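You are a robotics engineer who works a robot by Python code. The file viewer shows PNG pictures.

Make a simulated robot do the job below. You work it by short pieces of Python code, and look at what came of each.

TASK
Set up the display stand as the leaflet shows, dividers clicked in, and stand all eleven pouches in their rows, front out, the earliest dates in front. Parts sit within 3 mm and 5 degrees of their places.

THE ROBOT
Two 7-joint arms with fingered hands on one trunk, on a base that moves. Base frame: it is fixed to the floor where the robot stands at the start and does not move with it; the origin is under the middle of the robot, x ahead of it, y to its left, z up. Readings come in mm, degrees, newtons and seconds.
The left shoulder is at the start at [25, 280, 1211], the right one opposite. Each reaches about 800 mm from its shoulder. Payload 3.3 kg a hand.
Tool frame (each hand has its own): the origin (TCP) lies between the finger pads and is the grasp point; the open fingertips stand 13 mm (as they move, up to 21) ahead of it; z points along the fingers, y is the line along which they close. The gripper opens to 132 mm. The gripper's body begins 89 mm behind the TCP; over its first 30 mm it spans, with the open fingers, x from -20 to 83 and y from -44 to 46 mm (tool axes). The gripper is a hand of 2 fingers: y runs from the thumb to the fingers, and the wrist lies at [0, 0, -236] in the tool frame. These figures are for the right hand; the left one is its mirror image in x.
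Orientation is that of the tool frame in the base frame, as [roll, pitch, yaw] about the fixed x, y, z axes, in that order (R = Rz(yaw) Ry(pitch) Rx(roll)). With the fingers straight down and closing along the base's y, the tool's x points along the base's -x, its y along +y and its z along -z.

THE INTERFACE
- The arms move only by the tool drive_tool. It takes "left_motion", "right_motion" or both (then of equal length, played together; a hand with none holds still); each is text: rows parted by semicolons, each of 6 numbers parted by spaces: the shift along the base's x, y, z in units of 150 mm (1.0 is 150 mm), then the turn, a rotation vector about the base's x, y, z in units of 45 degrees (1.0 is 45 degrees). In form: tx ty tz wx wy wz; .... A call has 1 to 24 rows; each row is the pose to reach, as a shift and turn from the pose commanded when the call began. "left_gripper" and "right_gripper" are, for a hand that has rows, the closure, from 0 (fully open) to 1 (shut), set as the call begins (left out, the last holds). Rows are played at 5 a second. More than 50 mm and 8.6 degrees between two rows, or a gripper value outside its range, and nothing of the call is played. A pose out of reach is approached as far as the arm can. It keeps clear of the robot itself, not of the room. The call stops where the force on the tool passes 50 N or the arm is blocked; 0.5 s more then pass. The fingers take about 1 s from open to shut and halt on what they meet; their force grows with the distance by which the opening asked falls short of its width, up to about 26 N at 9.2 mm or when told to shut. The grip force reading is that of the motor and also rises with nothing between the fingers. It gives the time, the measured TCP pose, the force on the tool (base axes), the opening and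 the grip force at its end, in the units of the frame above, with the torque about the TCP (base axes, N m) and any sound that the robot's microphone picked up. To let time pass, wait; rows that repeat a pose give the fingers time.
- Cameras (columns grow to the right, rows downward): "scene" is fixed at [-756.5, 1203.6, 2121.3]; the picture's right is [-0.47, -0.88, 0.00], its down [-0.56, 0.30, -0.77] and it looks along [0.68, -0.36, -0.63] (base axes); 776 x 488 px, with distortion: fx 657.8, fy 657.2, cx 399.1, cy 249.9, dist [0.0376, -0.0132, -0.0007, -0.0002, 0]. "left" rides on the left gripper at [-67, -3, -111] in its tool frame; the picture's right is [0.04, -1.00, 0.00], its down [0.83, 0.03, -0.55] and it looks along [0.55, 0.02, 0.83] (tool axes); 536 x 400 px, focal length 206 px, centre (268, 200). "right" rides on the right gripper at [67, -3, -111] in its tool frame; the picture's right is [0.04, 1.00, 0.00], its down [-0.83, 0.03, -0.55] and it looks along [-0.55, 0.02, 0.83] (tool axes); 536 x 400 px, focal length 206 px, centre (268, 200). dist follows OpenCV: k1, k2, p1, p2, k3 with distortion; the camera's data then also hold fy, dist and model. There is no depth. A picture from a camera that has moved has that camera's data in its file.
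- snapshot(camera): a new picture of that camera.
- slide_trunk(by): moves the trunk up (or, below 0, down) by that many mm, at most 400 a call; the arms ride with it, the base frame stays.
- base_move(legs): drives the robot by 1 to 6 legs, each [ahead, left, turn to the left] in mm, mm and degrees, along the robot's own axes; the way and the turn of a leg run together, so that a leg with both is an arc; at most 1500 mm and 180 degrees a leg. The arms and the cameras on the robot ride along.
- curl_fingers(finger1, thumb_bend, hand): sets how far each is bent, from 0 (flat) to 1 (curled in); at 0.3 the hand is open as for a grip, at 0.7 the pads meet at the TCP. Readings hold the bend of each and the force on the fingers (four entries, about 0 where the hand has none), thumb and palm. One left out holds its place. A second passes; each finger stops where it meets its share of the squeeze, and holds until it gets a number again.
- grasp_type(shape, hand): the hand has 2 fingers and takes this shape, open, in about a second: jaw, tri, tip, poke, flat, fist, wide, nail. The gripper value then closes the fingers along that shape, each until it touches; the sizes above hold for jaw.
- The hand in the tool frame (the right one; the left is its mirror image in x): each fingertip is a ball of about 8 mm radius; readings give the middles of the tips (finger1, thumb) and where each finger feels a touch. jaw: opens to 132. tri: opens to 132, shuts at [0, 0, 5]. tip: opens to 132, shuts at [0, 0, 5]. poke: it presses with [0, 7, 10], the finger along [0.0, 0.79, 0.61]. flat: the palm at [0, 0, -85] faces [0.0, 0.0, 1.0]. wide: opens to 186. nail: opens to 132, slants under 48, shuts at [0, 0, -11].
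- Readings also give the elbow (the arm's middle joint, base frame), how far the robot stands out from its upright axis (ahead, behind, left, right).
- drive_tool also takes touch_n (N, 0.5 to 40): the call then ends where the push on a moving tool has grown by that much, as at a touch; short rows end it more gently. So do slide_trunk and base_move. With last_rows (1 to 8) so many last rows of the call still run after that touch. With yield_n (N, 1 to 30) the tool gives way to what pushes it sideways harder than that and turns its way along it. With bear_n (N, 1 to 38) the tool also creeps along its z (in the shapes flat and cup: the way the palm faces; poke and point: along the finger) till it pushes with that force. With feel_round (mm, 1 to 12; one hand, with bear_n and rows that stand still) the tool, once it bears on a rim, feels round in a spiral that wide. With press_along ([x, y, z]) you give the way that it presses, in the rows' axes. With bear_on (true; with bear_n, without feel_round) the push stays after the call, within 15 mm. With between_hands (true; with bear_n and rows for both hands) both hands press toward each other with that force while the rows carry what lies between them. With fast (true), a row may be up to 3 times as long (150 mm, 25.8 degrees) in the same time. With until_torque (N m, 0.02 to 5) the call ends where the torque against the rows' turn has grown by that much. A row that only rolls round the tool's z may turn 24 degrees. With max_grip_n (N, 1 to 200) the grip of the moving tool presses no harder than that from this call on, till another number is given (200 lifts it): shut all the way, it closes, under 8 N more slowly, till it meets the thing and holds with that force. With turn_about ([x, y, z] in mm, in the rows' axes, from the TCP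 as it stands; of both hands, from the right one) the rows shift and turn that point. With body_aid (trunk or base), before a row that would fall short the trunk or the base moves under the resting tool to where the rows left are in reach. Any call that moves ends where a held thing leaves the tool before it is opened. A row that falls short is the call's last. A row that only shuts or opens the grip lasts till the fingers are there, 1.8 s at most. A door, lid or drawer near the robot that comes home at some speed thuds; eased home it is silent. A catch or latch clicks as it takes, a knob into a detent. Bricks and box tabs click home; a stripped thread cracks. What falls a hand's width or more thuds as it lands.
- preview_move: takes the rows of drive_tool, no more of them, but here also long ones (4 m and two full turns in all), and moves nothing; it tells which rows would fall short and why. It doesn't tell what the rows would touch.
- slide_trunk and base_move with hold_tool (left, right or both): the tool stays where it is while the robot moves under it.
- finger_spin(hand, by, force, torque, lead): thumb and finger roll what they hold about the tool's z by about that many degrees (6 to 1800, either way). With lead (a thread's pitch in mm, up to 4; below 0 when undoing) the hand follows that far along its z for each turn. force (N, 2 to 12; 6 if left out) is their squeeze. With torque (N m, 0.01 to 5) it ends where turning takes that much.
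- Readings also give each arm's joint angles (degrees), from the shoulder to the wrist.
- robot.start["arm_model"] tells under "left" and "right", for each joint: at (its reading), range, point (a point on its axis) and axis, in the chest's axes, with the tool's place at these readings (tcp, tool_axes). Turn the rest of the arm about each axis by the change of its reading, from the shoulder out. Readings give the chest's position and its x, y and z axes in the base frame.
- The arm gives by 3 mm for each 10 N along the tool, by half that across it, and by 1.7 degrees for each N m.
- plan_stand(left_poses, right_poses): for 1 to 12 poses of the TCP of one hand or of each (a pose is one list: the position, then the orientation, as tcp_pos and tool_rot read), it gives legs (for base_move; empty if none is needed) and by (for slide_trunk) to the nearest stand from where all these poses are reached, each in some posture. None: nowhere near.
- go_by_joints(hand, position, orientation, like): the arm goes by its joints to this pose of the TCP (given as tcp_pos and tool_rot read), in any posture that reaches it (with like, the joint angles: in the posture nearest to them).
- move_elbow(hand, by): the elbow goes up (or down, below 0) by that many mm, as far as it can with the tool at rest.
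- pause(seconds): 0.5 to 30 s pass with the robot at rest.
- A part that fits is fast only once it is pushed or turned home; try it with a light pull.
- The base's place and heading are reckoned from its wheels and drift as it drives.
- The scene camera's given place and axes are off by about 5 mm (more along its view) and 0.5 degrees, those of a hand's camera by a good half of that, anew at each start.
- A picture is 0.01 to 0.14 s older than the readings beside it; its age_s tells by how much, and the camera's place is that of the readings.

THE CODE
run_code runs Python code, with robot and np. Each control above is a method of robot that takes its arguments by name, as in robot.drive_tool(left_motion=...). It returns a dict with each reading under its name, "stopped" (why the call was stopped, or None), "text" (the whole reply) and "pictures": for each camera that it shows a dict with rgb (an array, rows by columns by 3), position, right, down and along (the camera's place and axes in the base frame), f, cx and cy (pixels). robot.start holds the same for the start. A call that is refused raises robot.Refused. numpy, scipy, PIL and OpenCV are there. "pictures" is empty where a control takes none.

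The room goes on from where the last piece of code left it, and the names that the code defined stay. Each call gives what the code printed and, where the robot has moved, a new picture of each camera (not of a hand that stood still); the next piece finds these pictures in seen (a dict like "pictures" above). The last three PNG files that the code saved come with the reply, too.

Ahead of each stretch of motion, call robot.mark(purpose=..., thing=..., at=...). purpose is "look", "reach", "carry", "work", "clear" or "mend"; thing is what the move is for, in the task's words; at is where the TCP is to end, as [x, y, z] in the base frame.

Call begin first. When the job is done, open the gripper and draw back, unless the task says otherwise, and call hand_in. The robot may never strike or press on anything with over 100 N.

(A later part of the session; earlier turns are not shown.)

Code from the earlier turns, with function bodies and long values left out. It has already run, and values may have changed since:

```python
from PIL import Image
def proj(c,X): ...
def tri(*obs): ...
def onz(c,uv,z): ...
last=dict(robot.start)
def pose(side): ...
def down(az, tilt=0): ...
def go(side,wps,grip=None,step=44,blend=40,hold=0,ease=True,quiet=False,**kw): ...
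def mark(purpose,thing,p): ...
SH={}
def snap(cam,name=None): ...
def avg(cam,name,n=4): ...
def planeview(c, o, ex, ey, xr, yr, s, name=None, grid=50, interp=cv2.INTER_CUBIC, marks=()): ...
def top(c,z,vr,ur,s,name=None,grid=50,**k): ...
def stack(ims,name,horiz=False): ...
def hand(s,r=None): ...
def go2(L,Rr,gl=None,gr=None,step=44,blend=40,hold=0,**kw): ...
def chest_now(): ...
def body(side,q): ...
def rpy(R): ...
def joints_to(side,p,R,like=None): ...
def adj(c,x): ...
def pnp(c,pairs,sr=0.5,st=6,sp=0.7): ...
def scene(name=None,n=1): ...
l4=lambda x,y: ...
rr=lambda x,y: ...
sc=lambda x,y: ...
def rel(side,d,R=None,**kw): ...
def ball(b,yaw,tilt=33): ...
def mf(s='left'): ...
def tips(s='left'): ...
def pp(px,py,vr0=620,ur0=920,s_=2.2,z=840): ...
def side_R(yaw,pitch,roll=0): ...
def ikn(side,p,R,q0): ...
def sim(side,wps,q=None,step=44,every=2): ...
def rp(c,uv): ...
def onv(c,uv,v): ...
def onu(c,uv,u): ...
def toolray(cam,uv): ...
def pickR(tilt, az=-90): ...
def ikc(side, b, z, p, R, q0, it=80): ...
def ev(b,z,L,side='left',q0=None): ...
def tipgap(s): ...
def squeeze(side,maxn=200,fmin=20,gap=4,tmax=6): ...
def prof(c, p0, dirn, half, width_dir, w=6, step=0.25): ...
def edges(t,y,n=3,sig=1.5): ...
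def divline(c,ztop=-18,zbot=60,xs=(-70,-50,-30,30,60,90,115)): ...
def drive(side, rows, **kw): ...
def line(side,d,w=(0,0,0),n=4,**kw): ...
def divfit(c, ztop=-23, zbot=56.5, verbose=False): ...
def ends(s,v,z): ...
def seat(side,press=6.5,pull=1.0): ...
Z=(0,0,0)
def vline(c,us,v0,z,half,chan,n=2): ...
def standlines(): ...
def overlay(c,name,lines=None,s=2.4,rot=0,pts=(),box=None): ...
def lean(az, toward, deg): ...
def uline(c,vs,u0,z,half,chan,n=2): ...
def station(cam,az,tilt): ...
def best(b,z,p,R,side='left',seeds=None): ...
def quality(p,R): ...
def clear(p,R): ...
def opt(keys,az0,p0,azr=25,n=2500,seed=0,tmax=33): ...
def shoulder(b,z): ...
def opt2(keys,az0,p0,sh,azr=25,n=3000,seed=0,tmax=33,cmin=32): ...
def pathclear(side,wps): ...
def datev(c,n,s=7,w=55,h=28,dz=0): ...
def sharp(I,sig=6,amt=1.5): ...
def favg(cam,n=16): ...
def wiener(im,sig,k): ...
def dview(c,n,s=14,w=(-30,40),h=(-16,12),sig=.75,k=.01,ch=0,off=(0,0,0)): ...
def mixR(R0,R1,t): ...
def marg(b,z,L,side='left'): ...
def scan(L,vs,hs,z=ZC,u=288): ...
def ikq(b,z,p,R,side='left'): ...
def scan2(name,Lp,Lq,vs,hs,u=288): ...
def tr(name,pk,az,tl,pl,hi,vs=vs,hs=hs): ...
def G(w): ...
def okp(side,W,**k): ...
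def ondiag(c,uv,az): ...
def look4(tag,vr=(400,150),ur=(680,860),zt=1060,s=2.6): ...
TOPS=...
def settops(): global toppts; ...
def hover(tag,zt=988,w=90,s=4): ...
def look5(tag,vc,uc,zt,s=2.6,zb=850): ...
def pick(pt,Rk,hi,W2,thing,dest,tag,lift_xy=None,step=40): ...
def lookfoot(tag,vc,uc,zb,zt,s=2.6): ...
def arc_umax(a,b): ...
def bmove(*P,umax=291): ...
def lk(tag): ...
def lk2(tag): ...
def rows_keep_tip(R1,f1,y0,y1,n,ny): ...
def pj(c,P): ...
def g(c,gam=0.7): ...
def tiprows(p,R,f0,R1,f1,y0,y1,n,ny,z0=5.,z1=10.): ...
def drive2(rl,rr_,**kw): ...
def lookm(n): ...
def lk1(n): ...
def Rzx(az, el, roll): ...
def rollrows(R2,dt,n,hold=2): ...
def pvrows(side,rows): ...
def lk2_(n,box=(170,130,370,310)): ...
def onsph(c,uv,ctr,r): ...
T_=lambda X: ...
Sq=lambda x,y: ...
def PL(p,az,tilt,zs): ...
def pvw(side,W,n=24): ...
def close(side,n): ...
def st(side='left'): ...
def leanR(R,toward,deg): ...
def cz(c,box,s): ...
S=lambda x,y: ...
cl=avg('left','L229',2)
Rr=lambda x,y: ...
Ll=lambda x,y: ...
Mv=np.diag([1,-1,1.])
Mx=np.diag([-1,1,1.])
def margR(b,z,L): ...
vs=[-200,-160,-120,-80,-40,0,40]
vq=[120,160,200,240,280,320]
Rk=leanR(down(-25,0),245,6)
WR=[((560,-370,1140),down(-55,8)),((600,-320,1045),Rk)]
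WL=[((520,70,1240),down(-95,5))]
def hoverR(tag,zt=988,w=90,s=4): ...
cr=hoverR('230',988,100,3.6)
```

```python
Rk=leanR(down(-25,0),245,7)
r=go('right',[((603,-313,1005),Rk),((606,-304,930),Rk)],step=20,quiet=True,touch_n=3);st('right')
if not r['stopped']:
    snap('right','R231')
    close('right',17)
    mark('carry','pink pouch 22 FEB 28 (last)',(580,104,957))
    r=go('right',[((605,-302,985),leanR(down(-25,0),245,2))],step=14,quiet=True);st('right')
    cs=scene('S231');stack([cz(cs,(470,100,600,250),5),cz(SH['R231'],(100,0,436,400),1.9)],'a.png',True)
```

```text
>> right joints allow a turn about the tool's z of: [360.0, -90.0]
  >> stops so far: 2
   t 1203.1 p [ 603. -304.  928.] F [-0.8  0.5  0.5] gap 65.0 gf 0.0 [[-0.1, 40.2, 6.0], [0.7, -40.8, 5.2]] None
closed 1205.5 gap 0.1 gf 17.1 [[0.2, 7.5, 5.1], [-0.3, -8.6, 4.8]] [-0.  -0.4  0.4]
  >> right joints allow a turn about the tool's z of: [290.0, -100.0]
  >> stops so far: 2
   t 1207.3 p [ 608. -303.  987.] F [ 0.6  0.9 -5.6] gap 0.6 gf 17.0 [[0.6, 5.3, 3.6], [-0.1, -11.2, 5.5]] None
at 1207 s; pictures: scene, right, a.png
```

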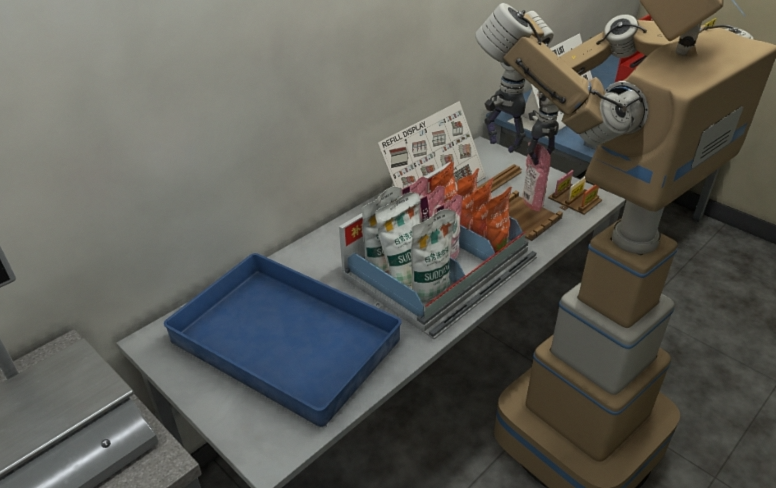

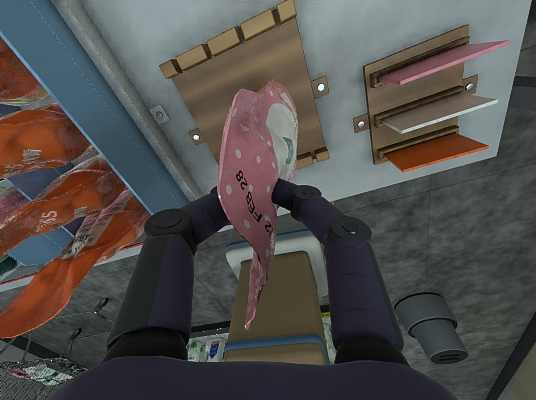

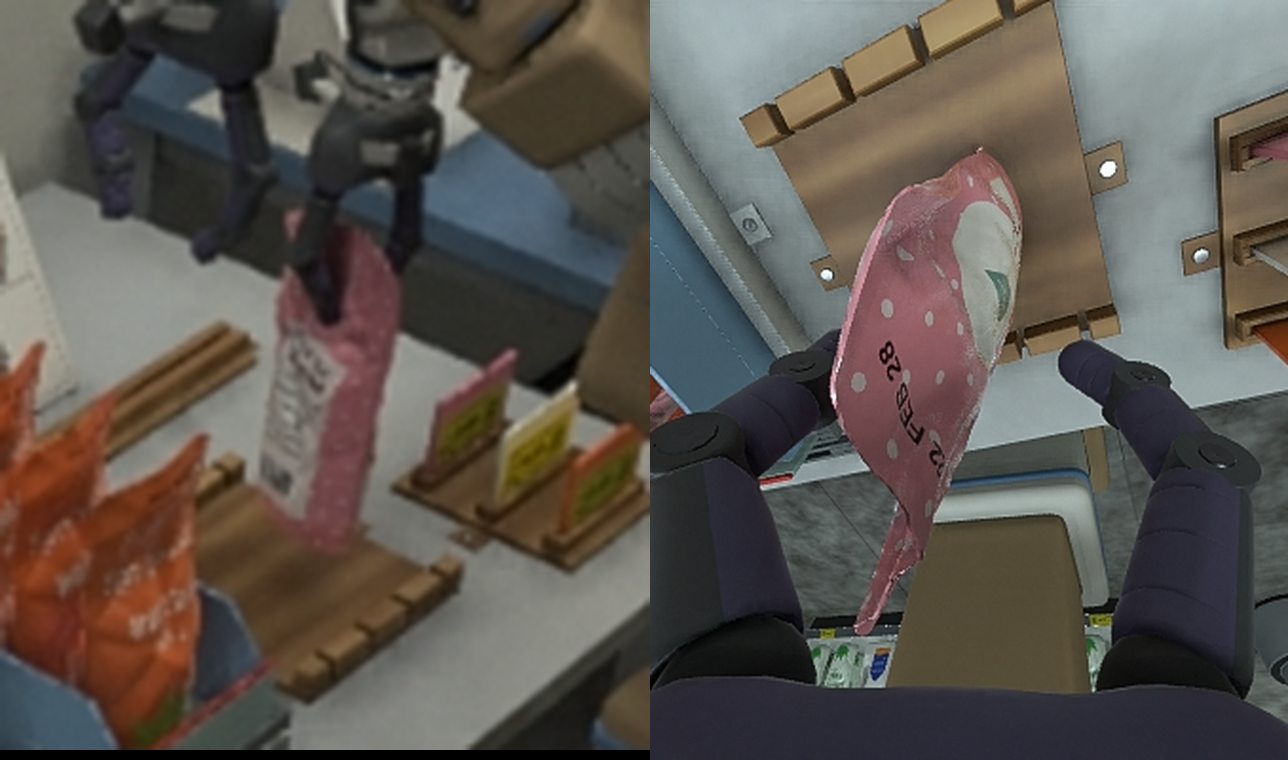

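```python
Ro=down(-91,0)
W=[((600,-302,1110),down(-45,0)),((578,-300,1215),down(-100,0))]
if pvw('right',W):
    r=go('right',W,quiet=True,step=36);st('right')
    if abs(last['right_ft_force'][2])>2.5:
        ok=bmove(175,165,4);st('right')
        W=[((572,100,1170),Ro),((572,102,1080),Ro)]
        if ok and pvw('right',W):
            r=go('right',W,quiet=True,step=30);st('right')
            cr=avg('right','R232',2);cs=scene('S232',2);cl=avg('left','L232',2);p=pose('right')[0]
            mk=[(37,877),(179,877),(p[1],p[2])]
            B=planeview(cs,(p[0],0,0),(0,1,0),(0,0,1),(220,-10),(1150,820),2.6,None,20,marks=mk)
            stack([cz(cl,(220,100,360,260),5.3),B],'a.png',True)
            stack([top(cr,877,(220,-10),(470,740),3,None,20),top(cr,940,(220,-10),(470,740),3,None,20)],'b.png',True);print(cl['position'],cr['position'])
```

```text
every row is in reach
  >> right joints allow a turn about the tool's z of: [180.0, -190.0]
  >> stops so far: 2
   t 1213.2 p [ 578. -299. 1215.] F [-0.4 -0.3 -5.6] gap 1.0 gf 17.2 [[-0.1, 16.3, 9.1], [0.6, 1.9, 0.1]] None
base None [173.  166.    3.2] chest z 1427.3
   t 1216.1 p [ 578.   92. 1215.] F [-0.3  1.  -4.6] gap 1.2 gf 17.2 [[0.4, 15.4, 10.5], [0.4, 5.6, -3.6]] None
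every row is in reach
  >> right joints allow a turn about the tool's z of: [180.0, -190.0]
  >> stops so far: 2
   t 1217.9 p [ 572.  101. 1081.] F [-0.8 -0.2 -5.2] gap 1.2 gf 17.5 [[-0.1, 18.9, 11.9], [0.0, 9.4, -2.4]] None
[ 461.9  502.7 1356.9] [ 573.9   35.1 1190.2]
at 1219 s; pictures: scene, right, left, a.png, b.png
```

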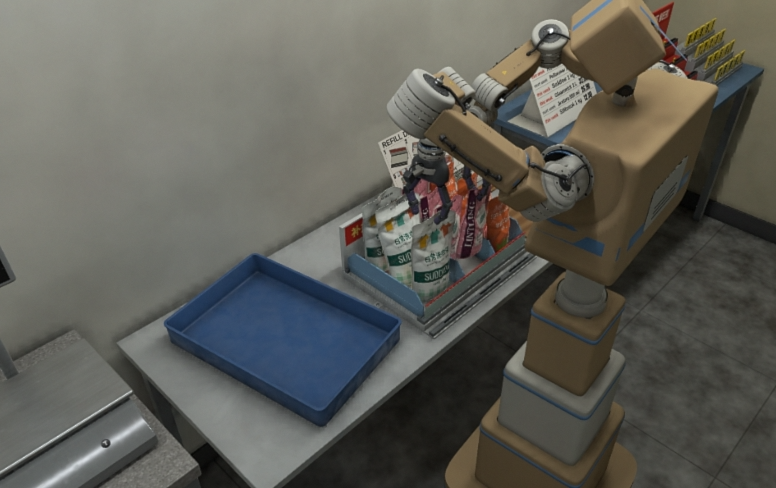

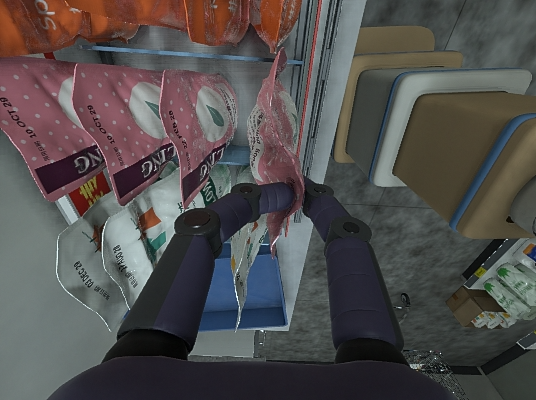

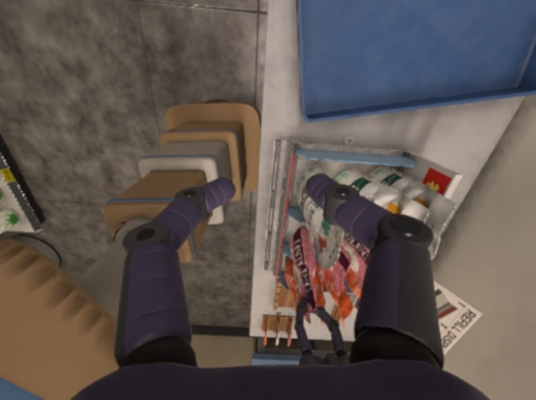

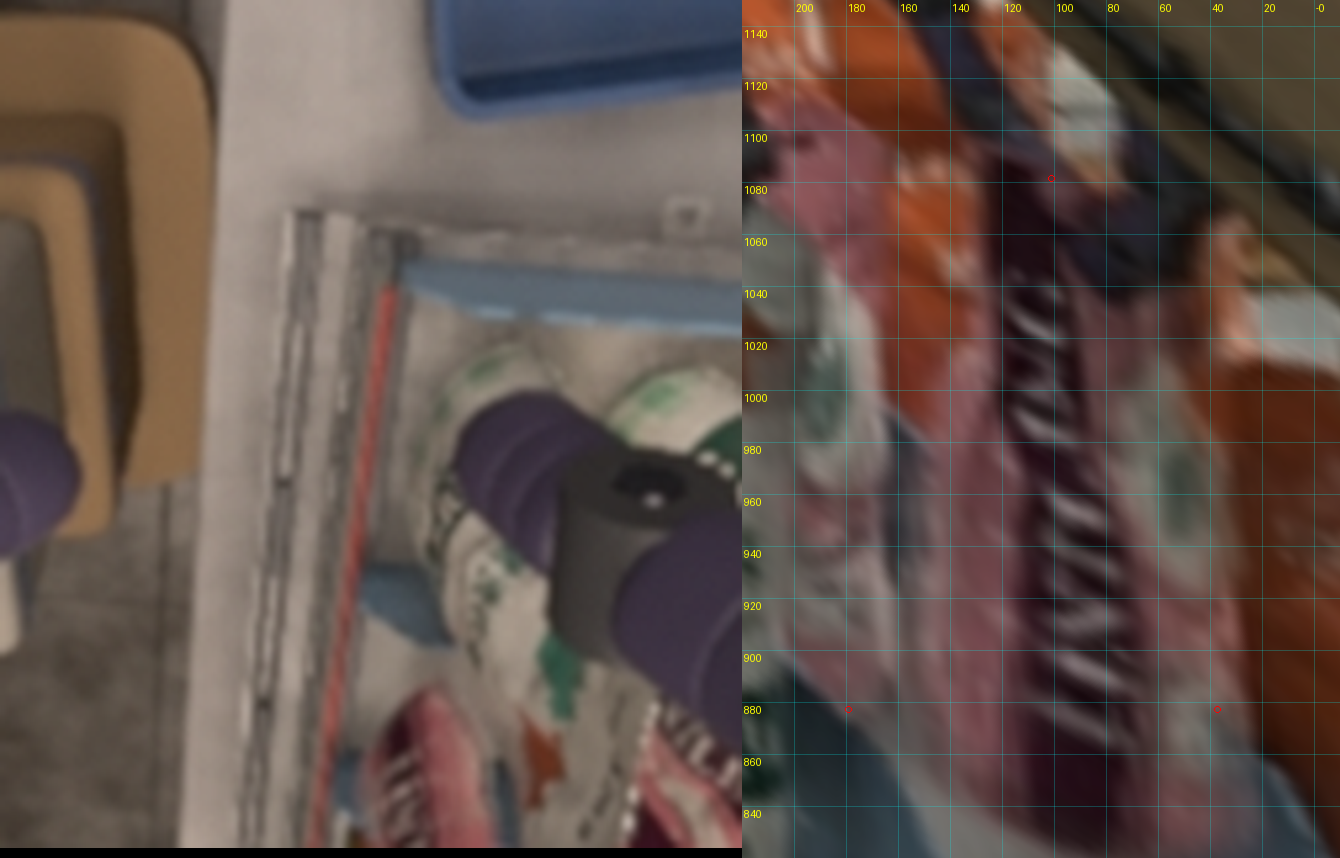

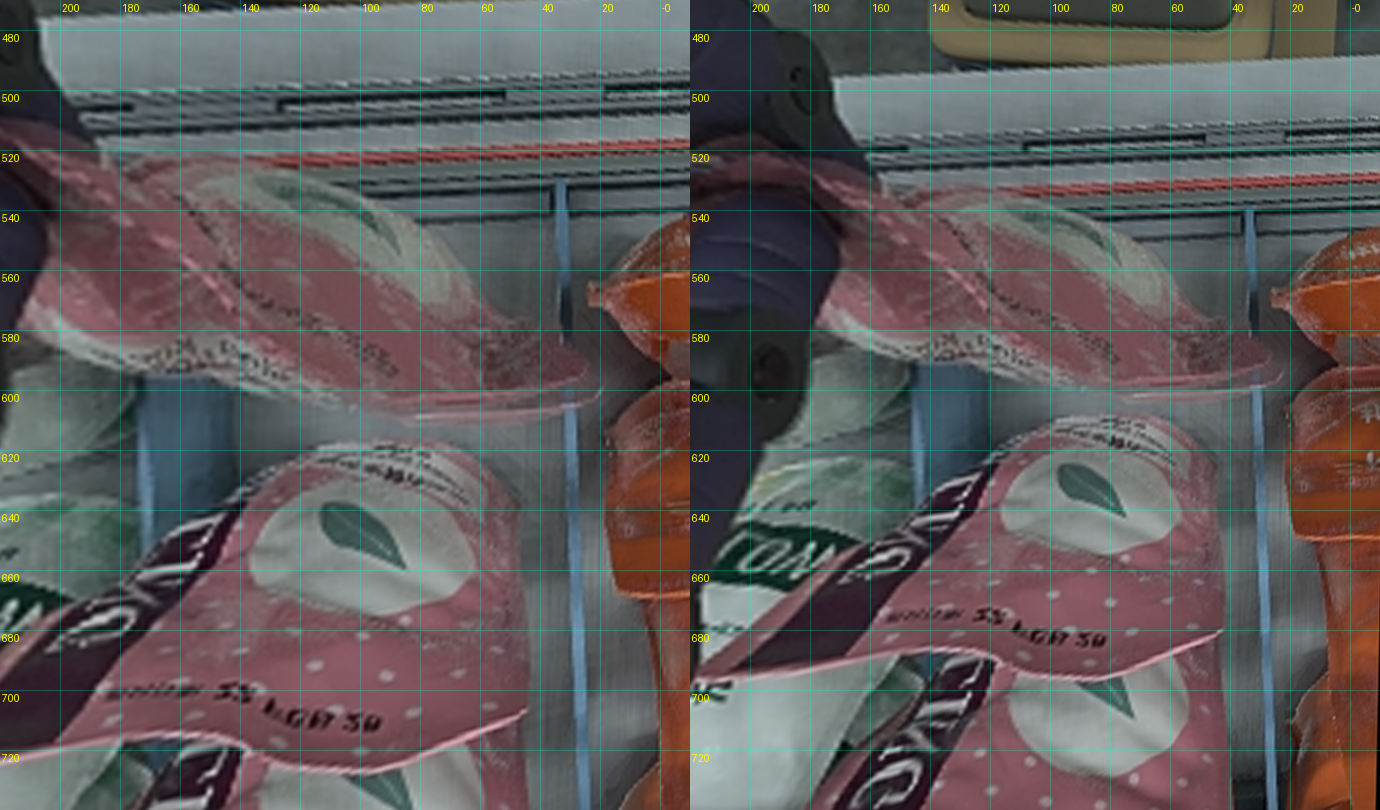

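```python
Ro=down(-105,0)
r=go('right',[((584,99,1066),Ro),((586,99,1040),Ro)],step=10,quiet=True);st('right')
if abs(last['right_ft_force'][2])>2.8:
    r=drive('right',[((0,0,-5*k),Z) for k in range(1,11)],touch_n=3);st('right')
cr=snap('right','R233');cs=scene('S233');cl=snap('left','L233')
stack([cz(cl,(260,180,370,330),5.8),cz(cs,(410,150,530,290),6.3)],'a.png',True);
```

```text
>> right joints allow a turn about the tool's z of: [180.0, -190.0]
  >> stops so far: 2
   t 1223.8 p [ 587.   99. 1040.] F [-0.4 -0.1 -4.4] gap 2.2 gf 17.0 [[-0.9, 21.3, 12.4], [-0.6, 10.6, -2.3]] None
  >> right joints allow a turn about the tool's z of: [180.0, -190.0]
  >> stops so far: 2
  >> stopped in row 5 (right hand): the force on the tool changed by as much as was asked; the commanded pose now lies on the row's line, as far along as the tool got
t 1225.3 stopped: stopped in row 5 (right hand): the force on the tool changed by as much as was asked; the commanded pose now lies on the row's line, as far along as the tool got {}
right p [ 585.    98.9 1026.5] z [0.004, 0.002, -1.0] x [-0.254, -0.967, -0.003] F [ 0.1  0.8 -2.2] M [-0.03, -0.01, 0.0] w 0.0 gf 16.7 
   q [92.8, -1.9, -121.8, 74.2, -59.5, 10.6, 6.5] elbow [ 495.2  -64.1 1428.6]
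   t 1225.3 p [ 585.   99. 1026.] F [ 0.1  0.8 -2.2] gap 1.8 gf 16.7 [[0.5, 12.5, 8.7], [0.3, -5.2, 6.9]] stopped in row 5 (right hand): the force on the tool changed by as much as was asked; the commanded pose now lies on the row's line, as far along as the tool got
at 1226 s; pictures: scene, right, a.png
```

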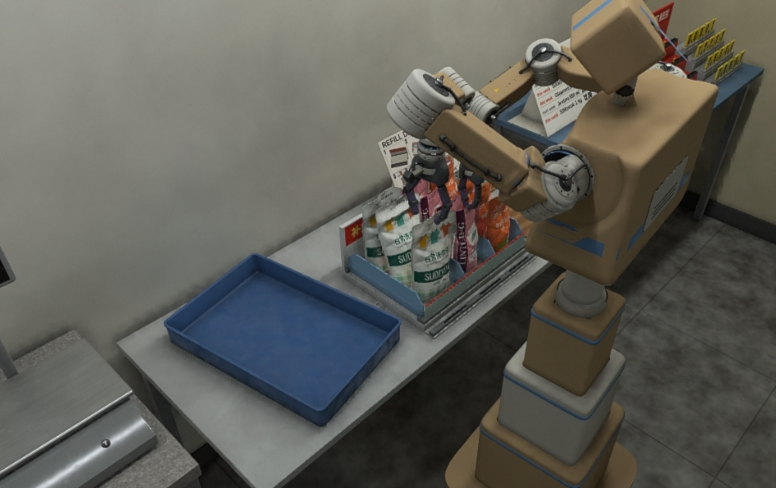

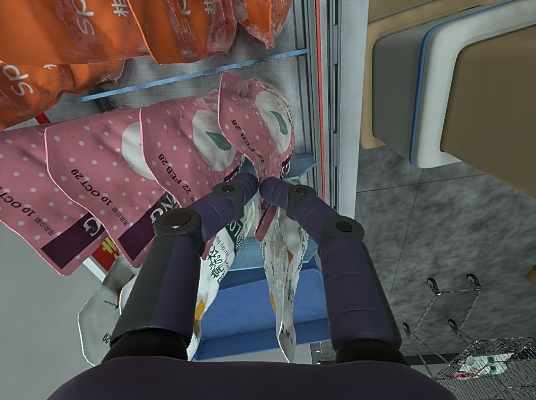

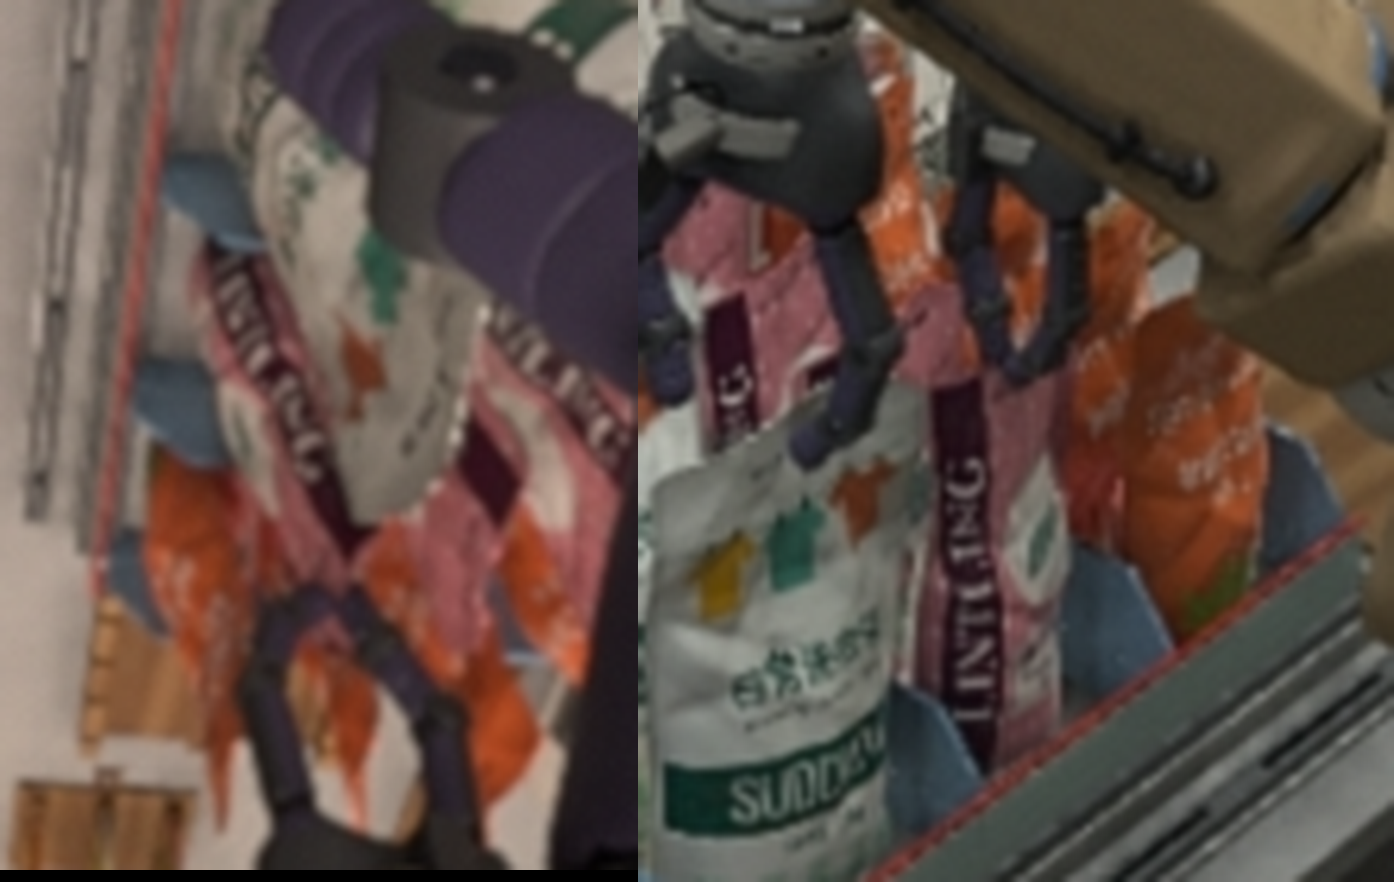

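```python
mark('clear','pink pouch 22 FEB 28 (last)',(580,90,1090))
r=go('right',[((584,99,1036),Ro),((580,100,1090),down(-92,0))],step=10,quiet=True,grip=G(50));st('right')
cr=avg('right','R234',3);cs=scene('S234',3);cl=avg('left','L234',2)
stack([cz(cr,(170,30,350,260),3.8),cz(cs,(410,150,530,290),6.3)],'a.png',True);
stack([top(cr,1008,(220,-10),(490,760),3,None,20),top(cr,850,(220,-10),(490,760),3,None,20)],'b.png',True);print(cr['position'])
```

```text
>> right joints allow a turn about the tool's z of: [180.0, -180.0]
  >> stops so far: 2
   t 1228.3 p [ 581.  101. 1090.] F [-0.1 -0.1  0.1] gap 52.0 gf 0.1 [[0.4, 33.6, 5.9], [0.3, -34.4, 4.9]] None
[ 581.8   32.4 1199.8]
at 1228 s; pictures: scene, right, a.png, b.png
```

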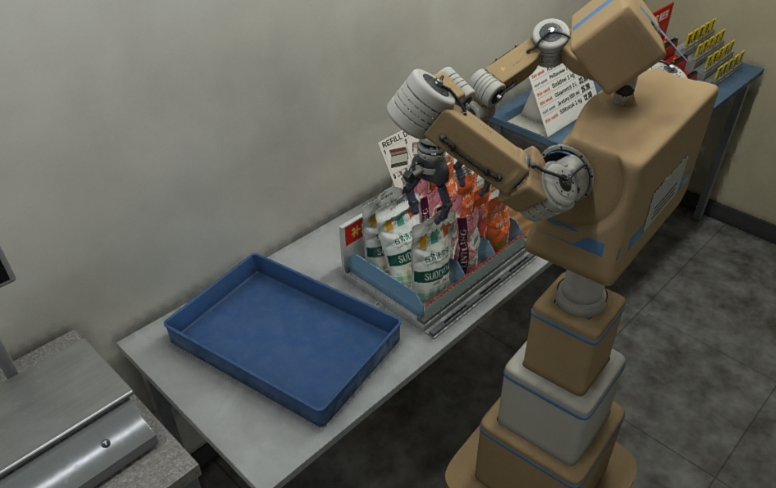

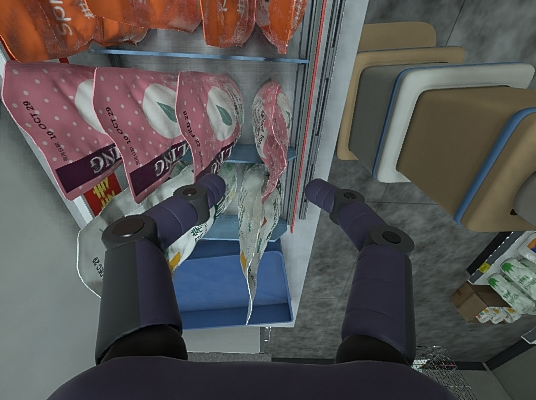

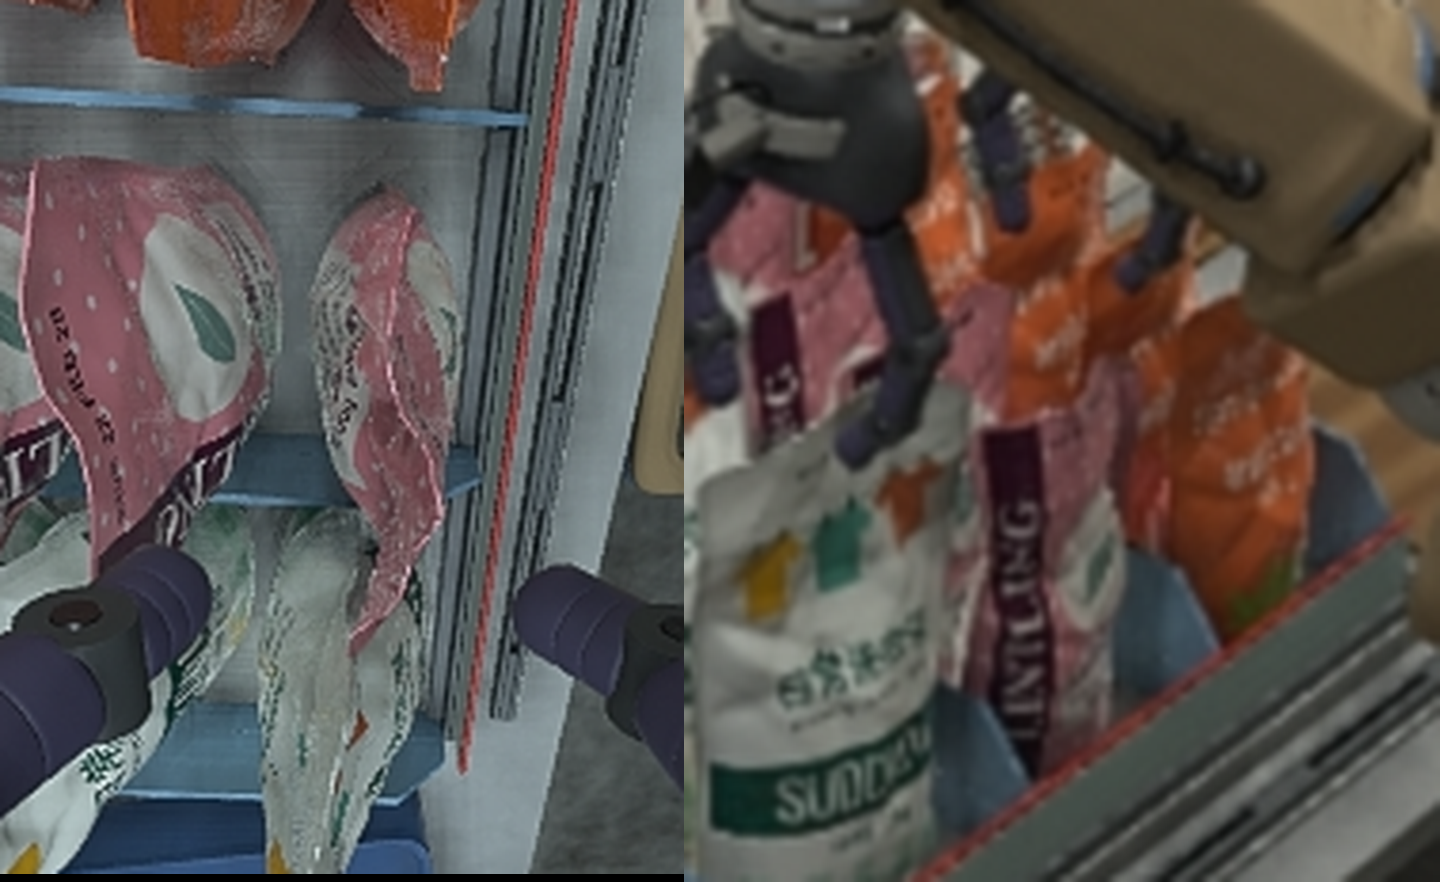

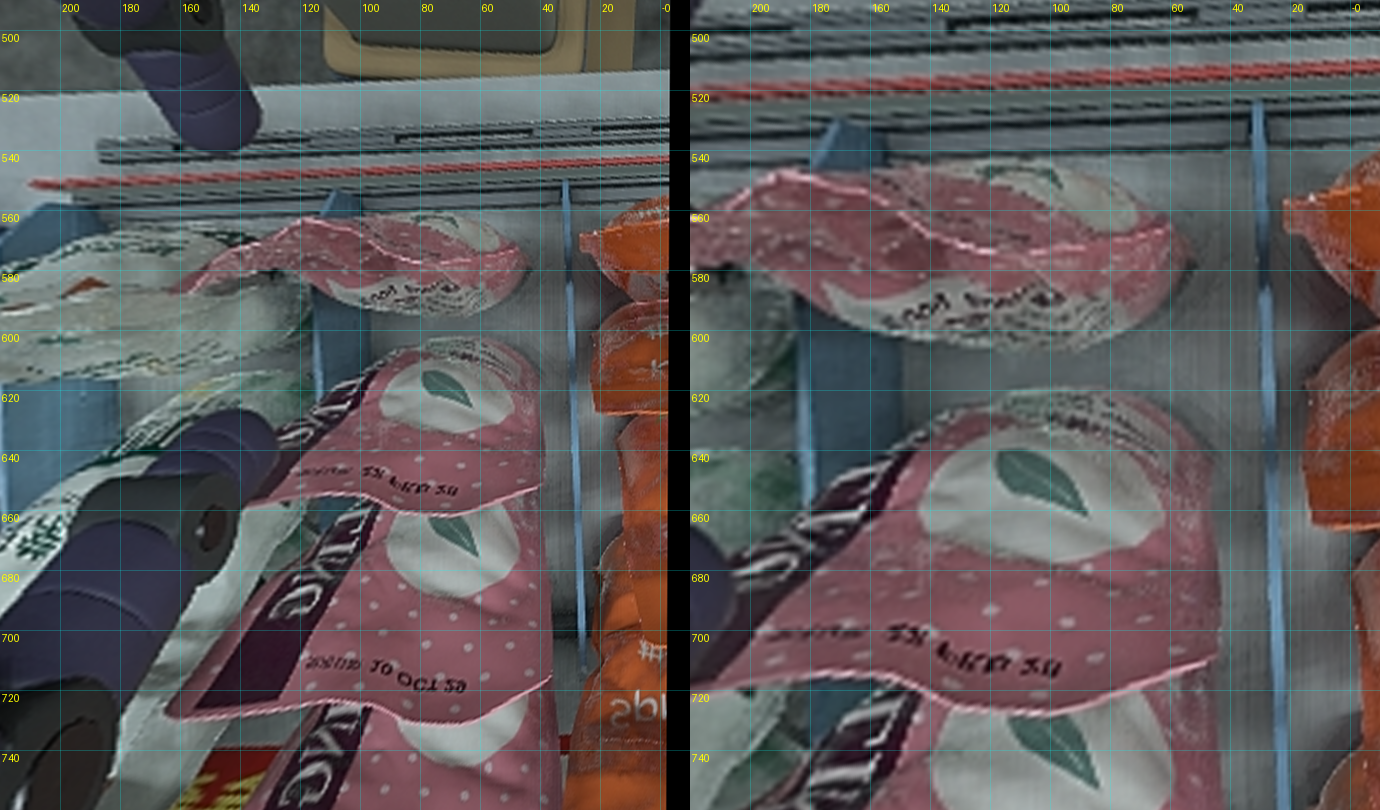

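```python
TOPS['Pk']=((585,160),(573,45),1008);TOPS['O2b']=((570,25),(575,-90),1012);settops()
best=[]
for k,c in SH.items():
    if not isinstance(c,dict) or 'rgb' not in c or k.startswith('S') or k=='tmp': continue
    try:
        X=np.array([550,-480,815.]);d=X-c['position'];q=proj(c,X)[0]
        if d@c['along']>50 and 20<q[0]<516 and 20<q[1]<380: best.append((round(float(d[0]/np.linalg.norm(d)**2*1000),2),k,c['position'].round().tolist(),q.round().tolist()))
    except Exception as e: pass
best.sort(reverse=True)
for b in best[:8]: print(b)
ims=[]
for b in best[:3]:
    c=SH[b[1]];q=b[3];ims.append(cz(c,(int(q[0])-60,int(q[1])-60,int(q[0])+60,int(q[1])+60),5))
stack(ims,'a.png',True)
c=SH['R230'];stack([top(c,775,(-390,-570),(460,650),4.5,None,10),top(c,838,(-390,-570),(460,650),4.5,None,10)],'b.png',True);
```

```text
(1.11, 'R29', [293.0, -380.0, 1210.0], [298.0, 185.0])
(1.11, 'R28', [293.0, -380.0, 1210.0], [298.0, 185.0])
(0.87, 'R30', [293.0, -380.0, 1285.0], [295.0, 169.0])
(0.79, 'R144', [276.0, -403.0, 1330.0], [292.0, 166.0])
(0.79, 'R143', [276.0, -401.0, 1329.0], [292.0, 166.0])
(0.79, 'R142', [276.0, -401.0, 1329.0], [292.0, 166.0])
(0.79, 'R141', [276.0, -401.0, 1329.0], [292.0, 166.0])
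(0.79, 'R140', [276.0, -401.0, 1329.0], [292.0, 166.0])
at 1228 s; pictures: a.png, b.png
```

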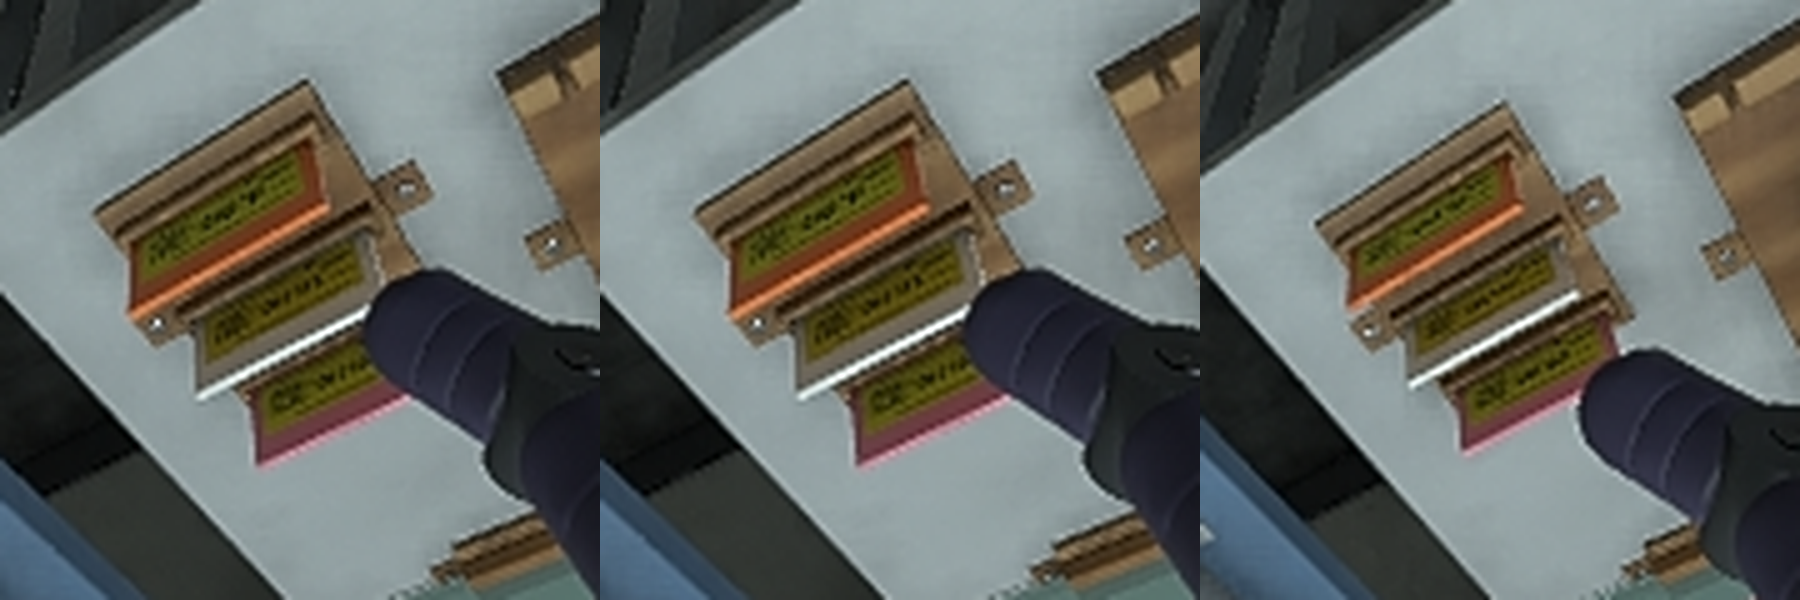

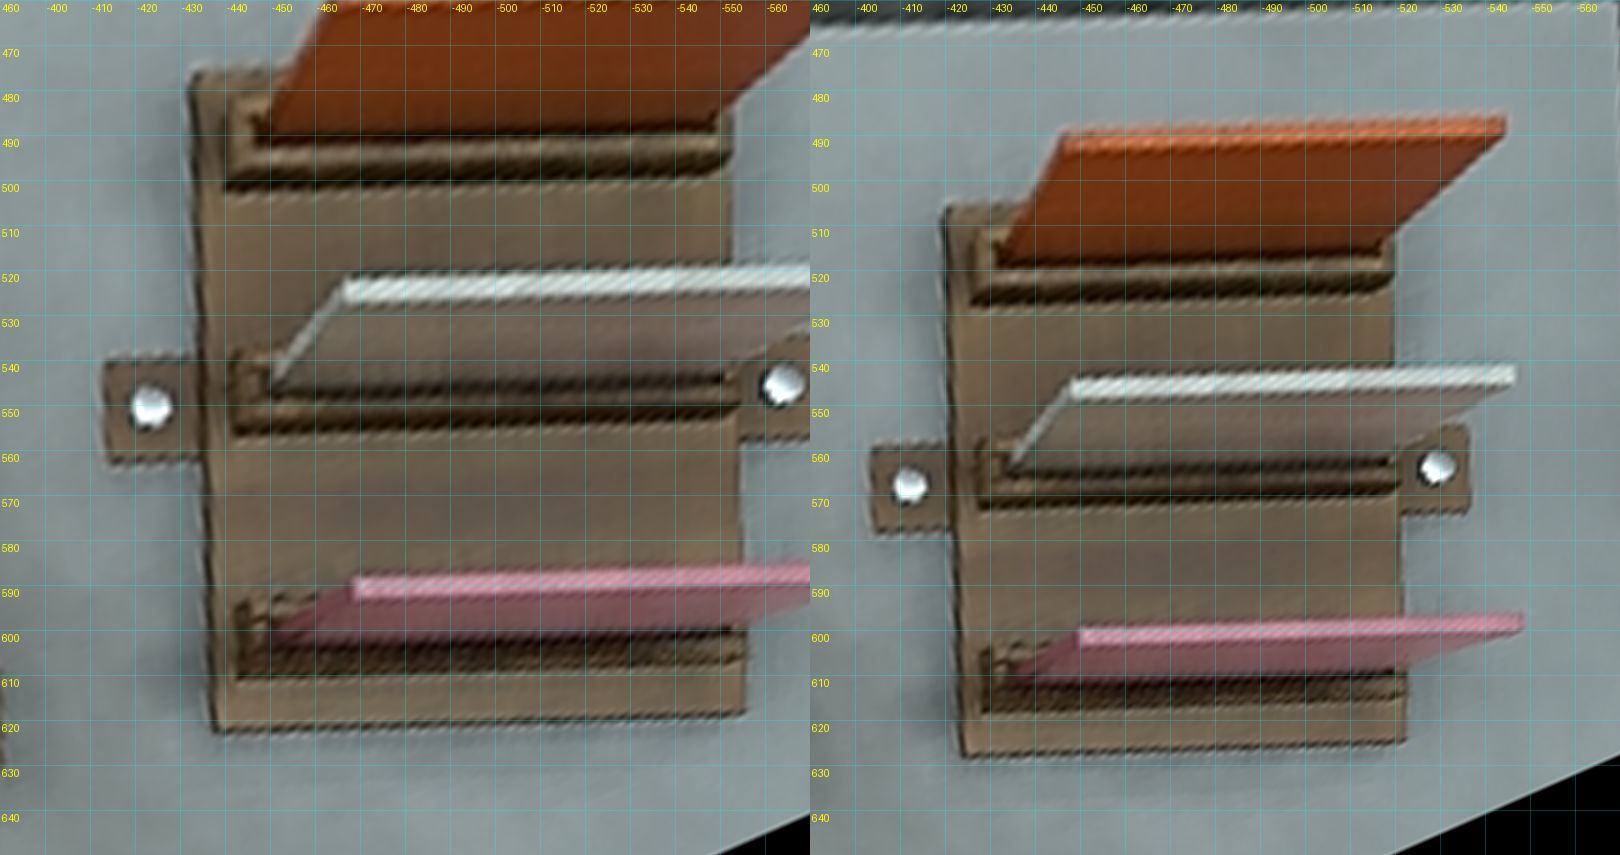

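```python
ims=[]
for k in('R233','R230'):
    c=SH[k];p,R=c['tool'];ims.append(planeview(c,p,R[:,1],R[:,2],(-80,80),(-70,30),6,None,10))
stack(ims,'a.png')
a=SH['R230'];b=SH['R231'];l=SH['L229']
pa=lambda u,v,z=838:proj(a,np.array([u,v,z]))[0]
for nm,u,v in[('orange L',492,-446),('orange R',488,-544.5),('white L',546.5,-448),('white R',543,-546.5),('pink L',601,-450),('pink R',598,-548)]:
    print(nm,proj(b,np.array([u,v,838.]))[0].round(1))
P=[np.array([u,v,838.]) for u,v in[(492,-446),(488,-544.5),(546.5,-448),(543,-546.5),(601,-450),(598,-548)]]
c2=avg('left','L234',3)
stack([overlay(b,None,[],5,box=(380,40,536,200),pts=P),overlay(SH['S229'],None,[],9,box=(535,155,625,235),pts=P)],'b.png',True);
```

```text
orange L [442.5 197.9]
orange R [570.3 172.8]
white L [446.1 149.6]
white R [595.5 111.3]
pink L [450.7  85.6]
pink R [629.7  25.9]
at 1228 s; pictures: a.png, b.png
```

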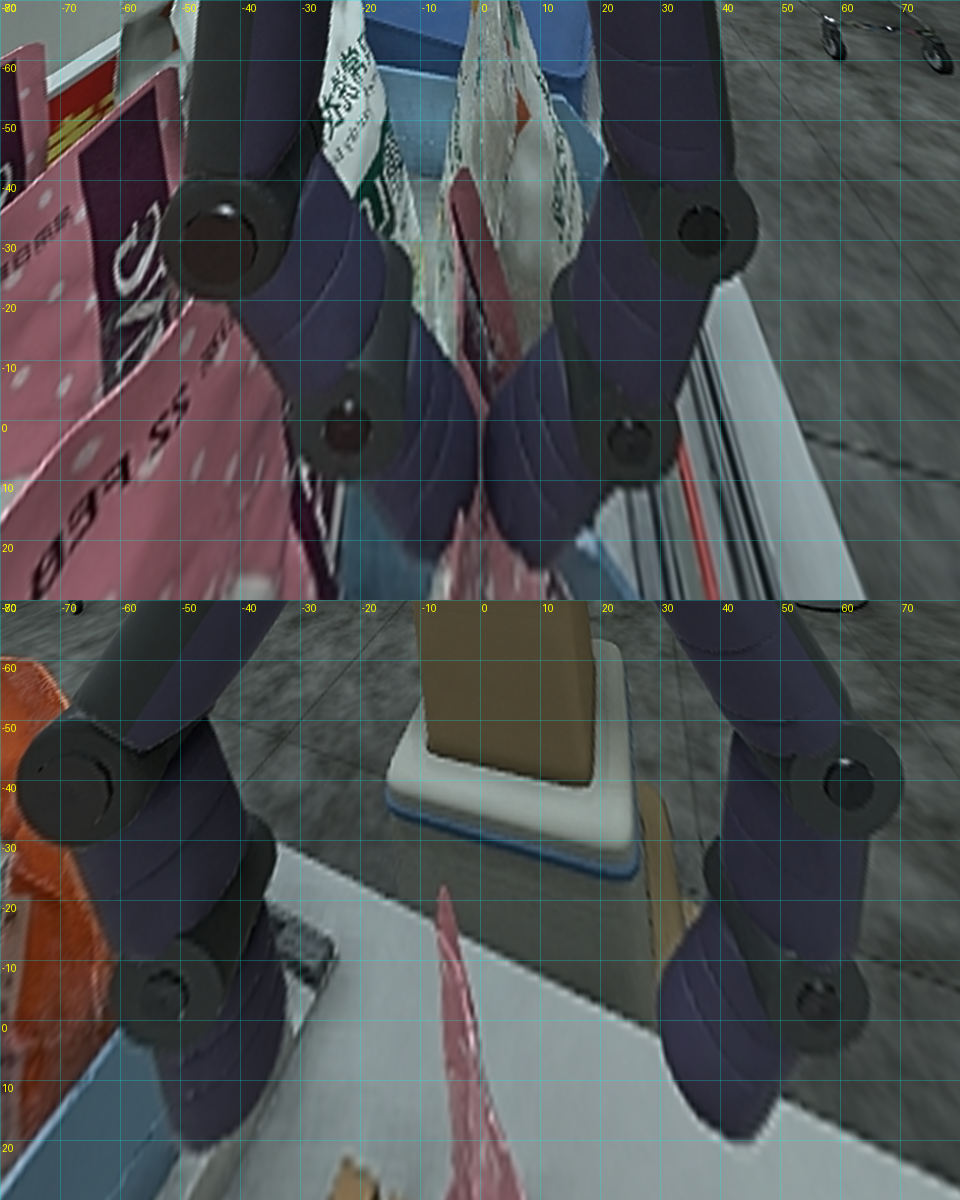

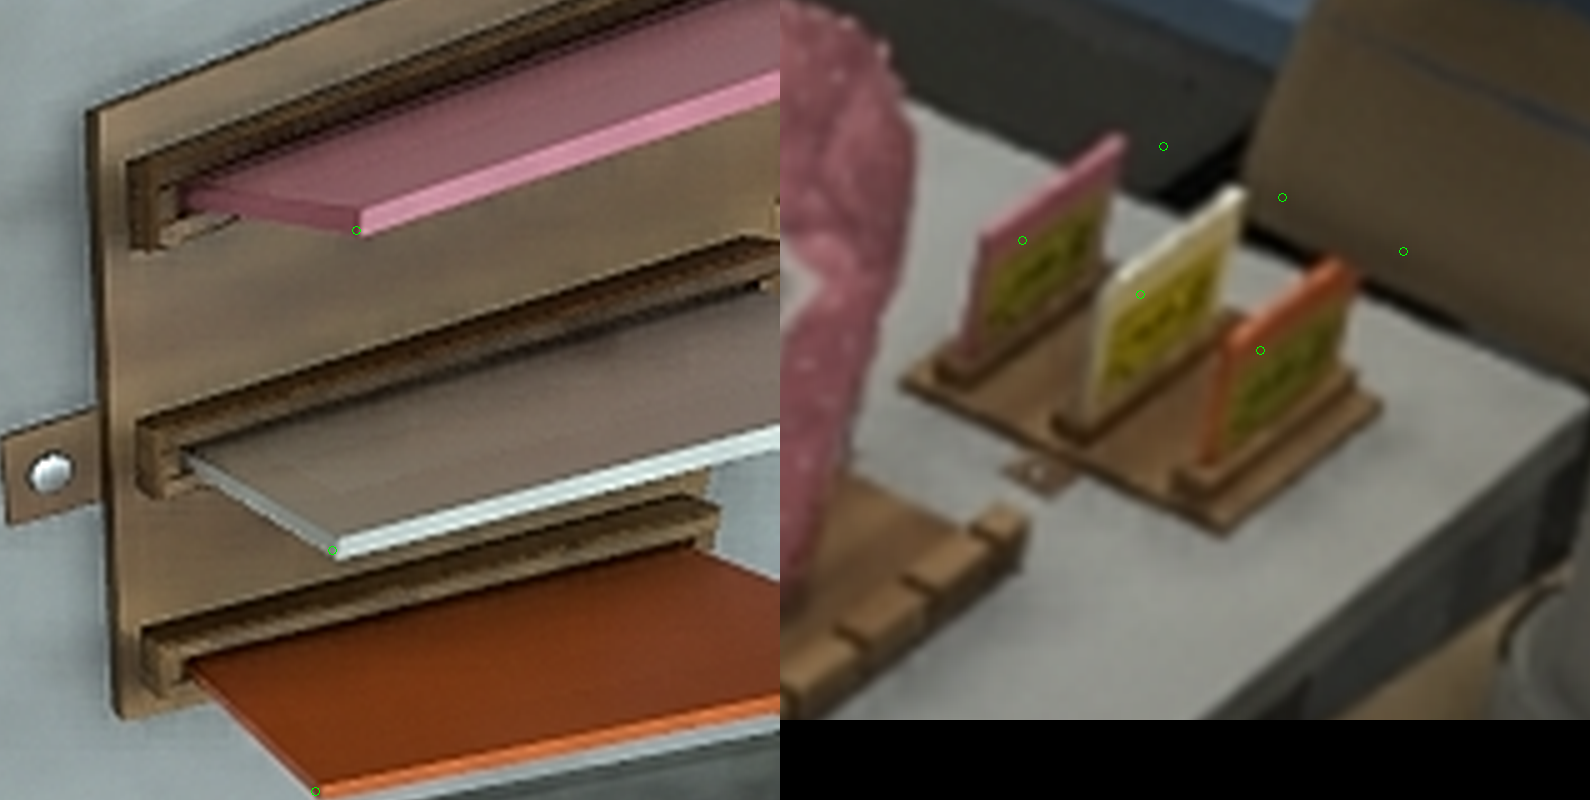

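```python
cs=SH['S229']
print(onz(cs,(483,176),765).round())
best=[];X=np.array([915,-290,850.])
for k,c in SH.items():
    if not isinstance(c,dict) or 'rgb' not in c or k.startswith('S') or k=='tmp': continue
    try:
        d=X-c['position'];q=proj(c,X)[0];n=np.array([0.92,0,-0.38])
        if d@c['along']>50 and 30<q[0]<506 and 30<q[1]<370: best.append((round(float((d@n)/np.linalg.norm(d)/(d@c['along'])*1000),2),k,c['position'].round().tolist(),q.round().tolist()))
    except Exception as e: pass
best.sort(reverse=True)
for b in best[:8]: print(b)
stack([Image.fromarray(SH[b[1]]['rgb']).resize((938,700),Image.LANCZOS) for b in best[:2]],'a.png',True);
```

```text
[ 892. -382.  765.]
(4.65, 'R2', [781.0, -195.0, 1012.0], [154.0, 55.0])
(4.12, 'R33', [827.0, -440.0, 919.0], [131.0, 325.0])
(3.18, 'R34', [827.0, -444.0, 972.0], [166.0, 266.0])
(3.07, 'R32', [825.0, -445.0, 983.0], [167.0, 255.0])
(2.94, 'R6', [619.0, -48.0, 906.0], [94.0, 351.0])
(2.9, 'L83', [601.0, -96.0, 990.0], [147.0, 330.0])
(2.61, 'R3', [716.0, -152.0, 1098.0], [173.0, 149.0])
(2.59, 'R11', [561.0, -287.0, 1046.0], [265.0, 272.0])
at 1228 s; pictures: a.png
```

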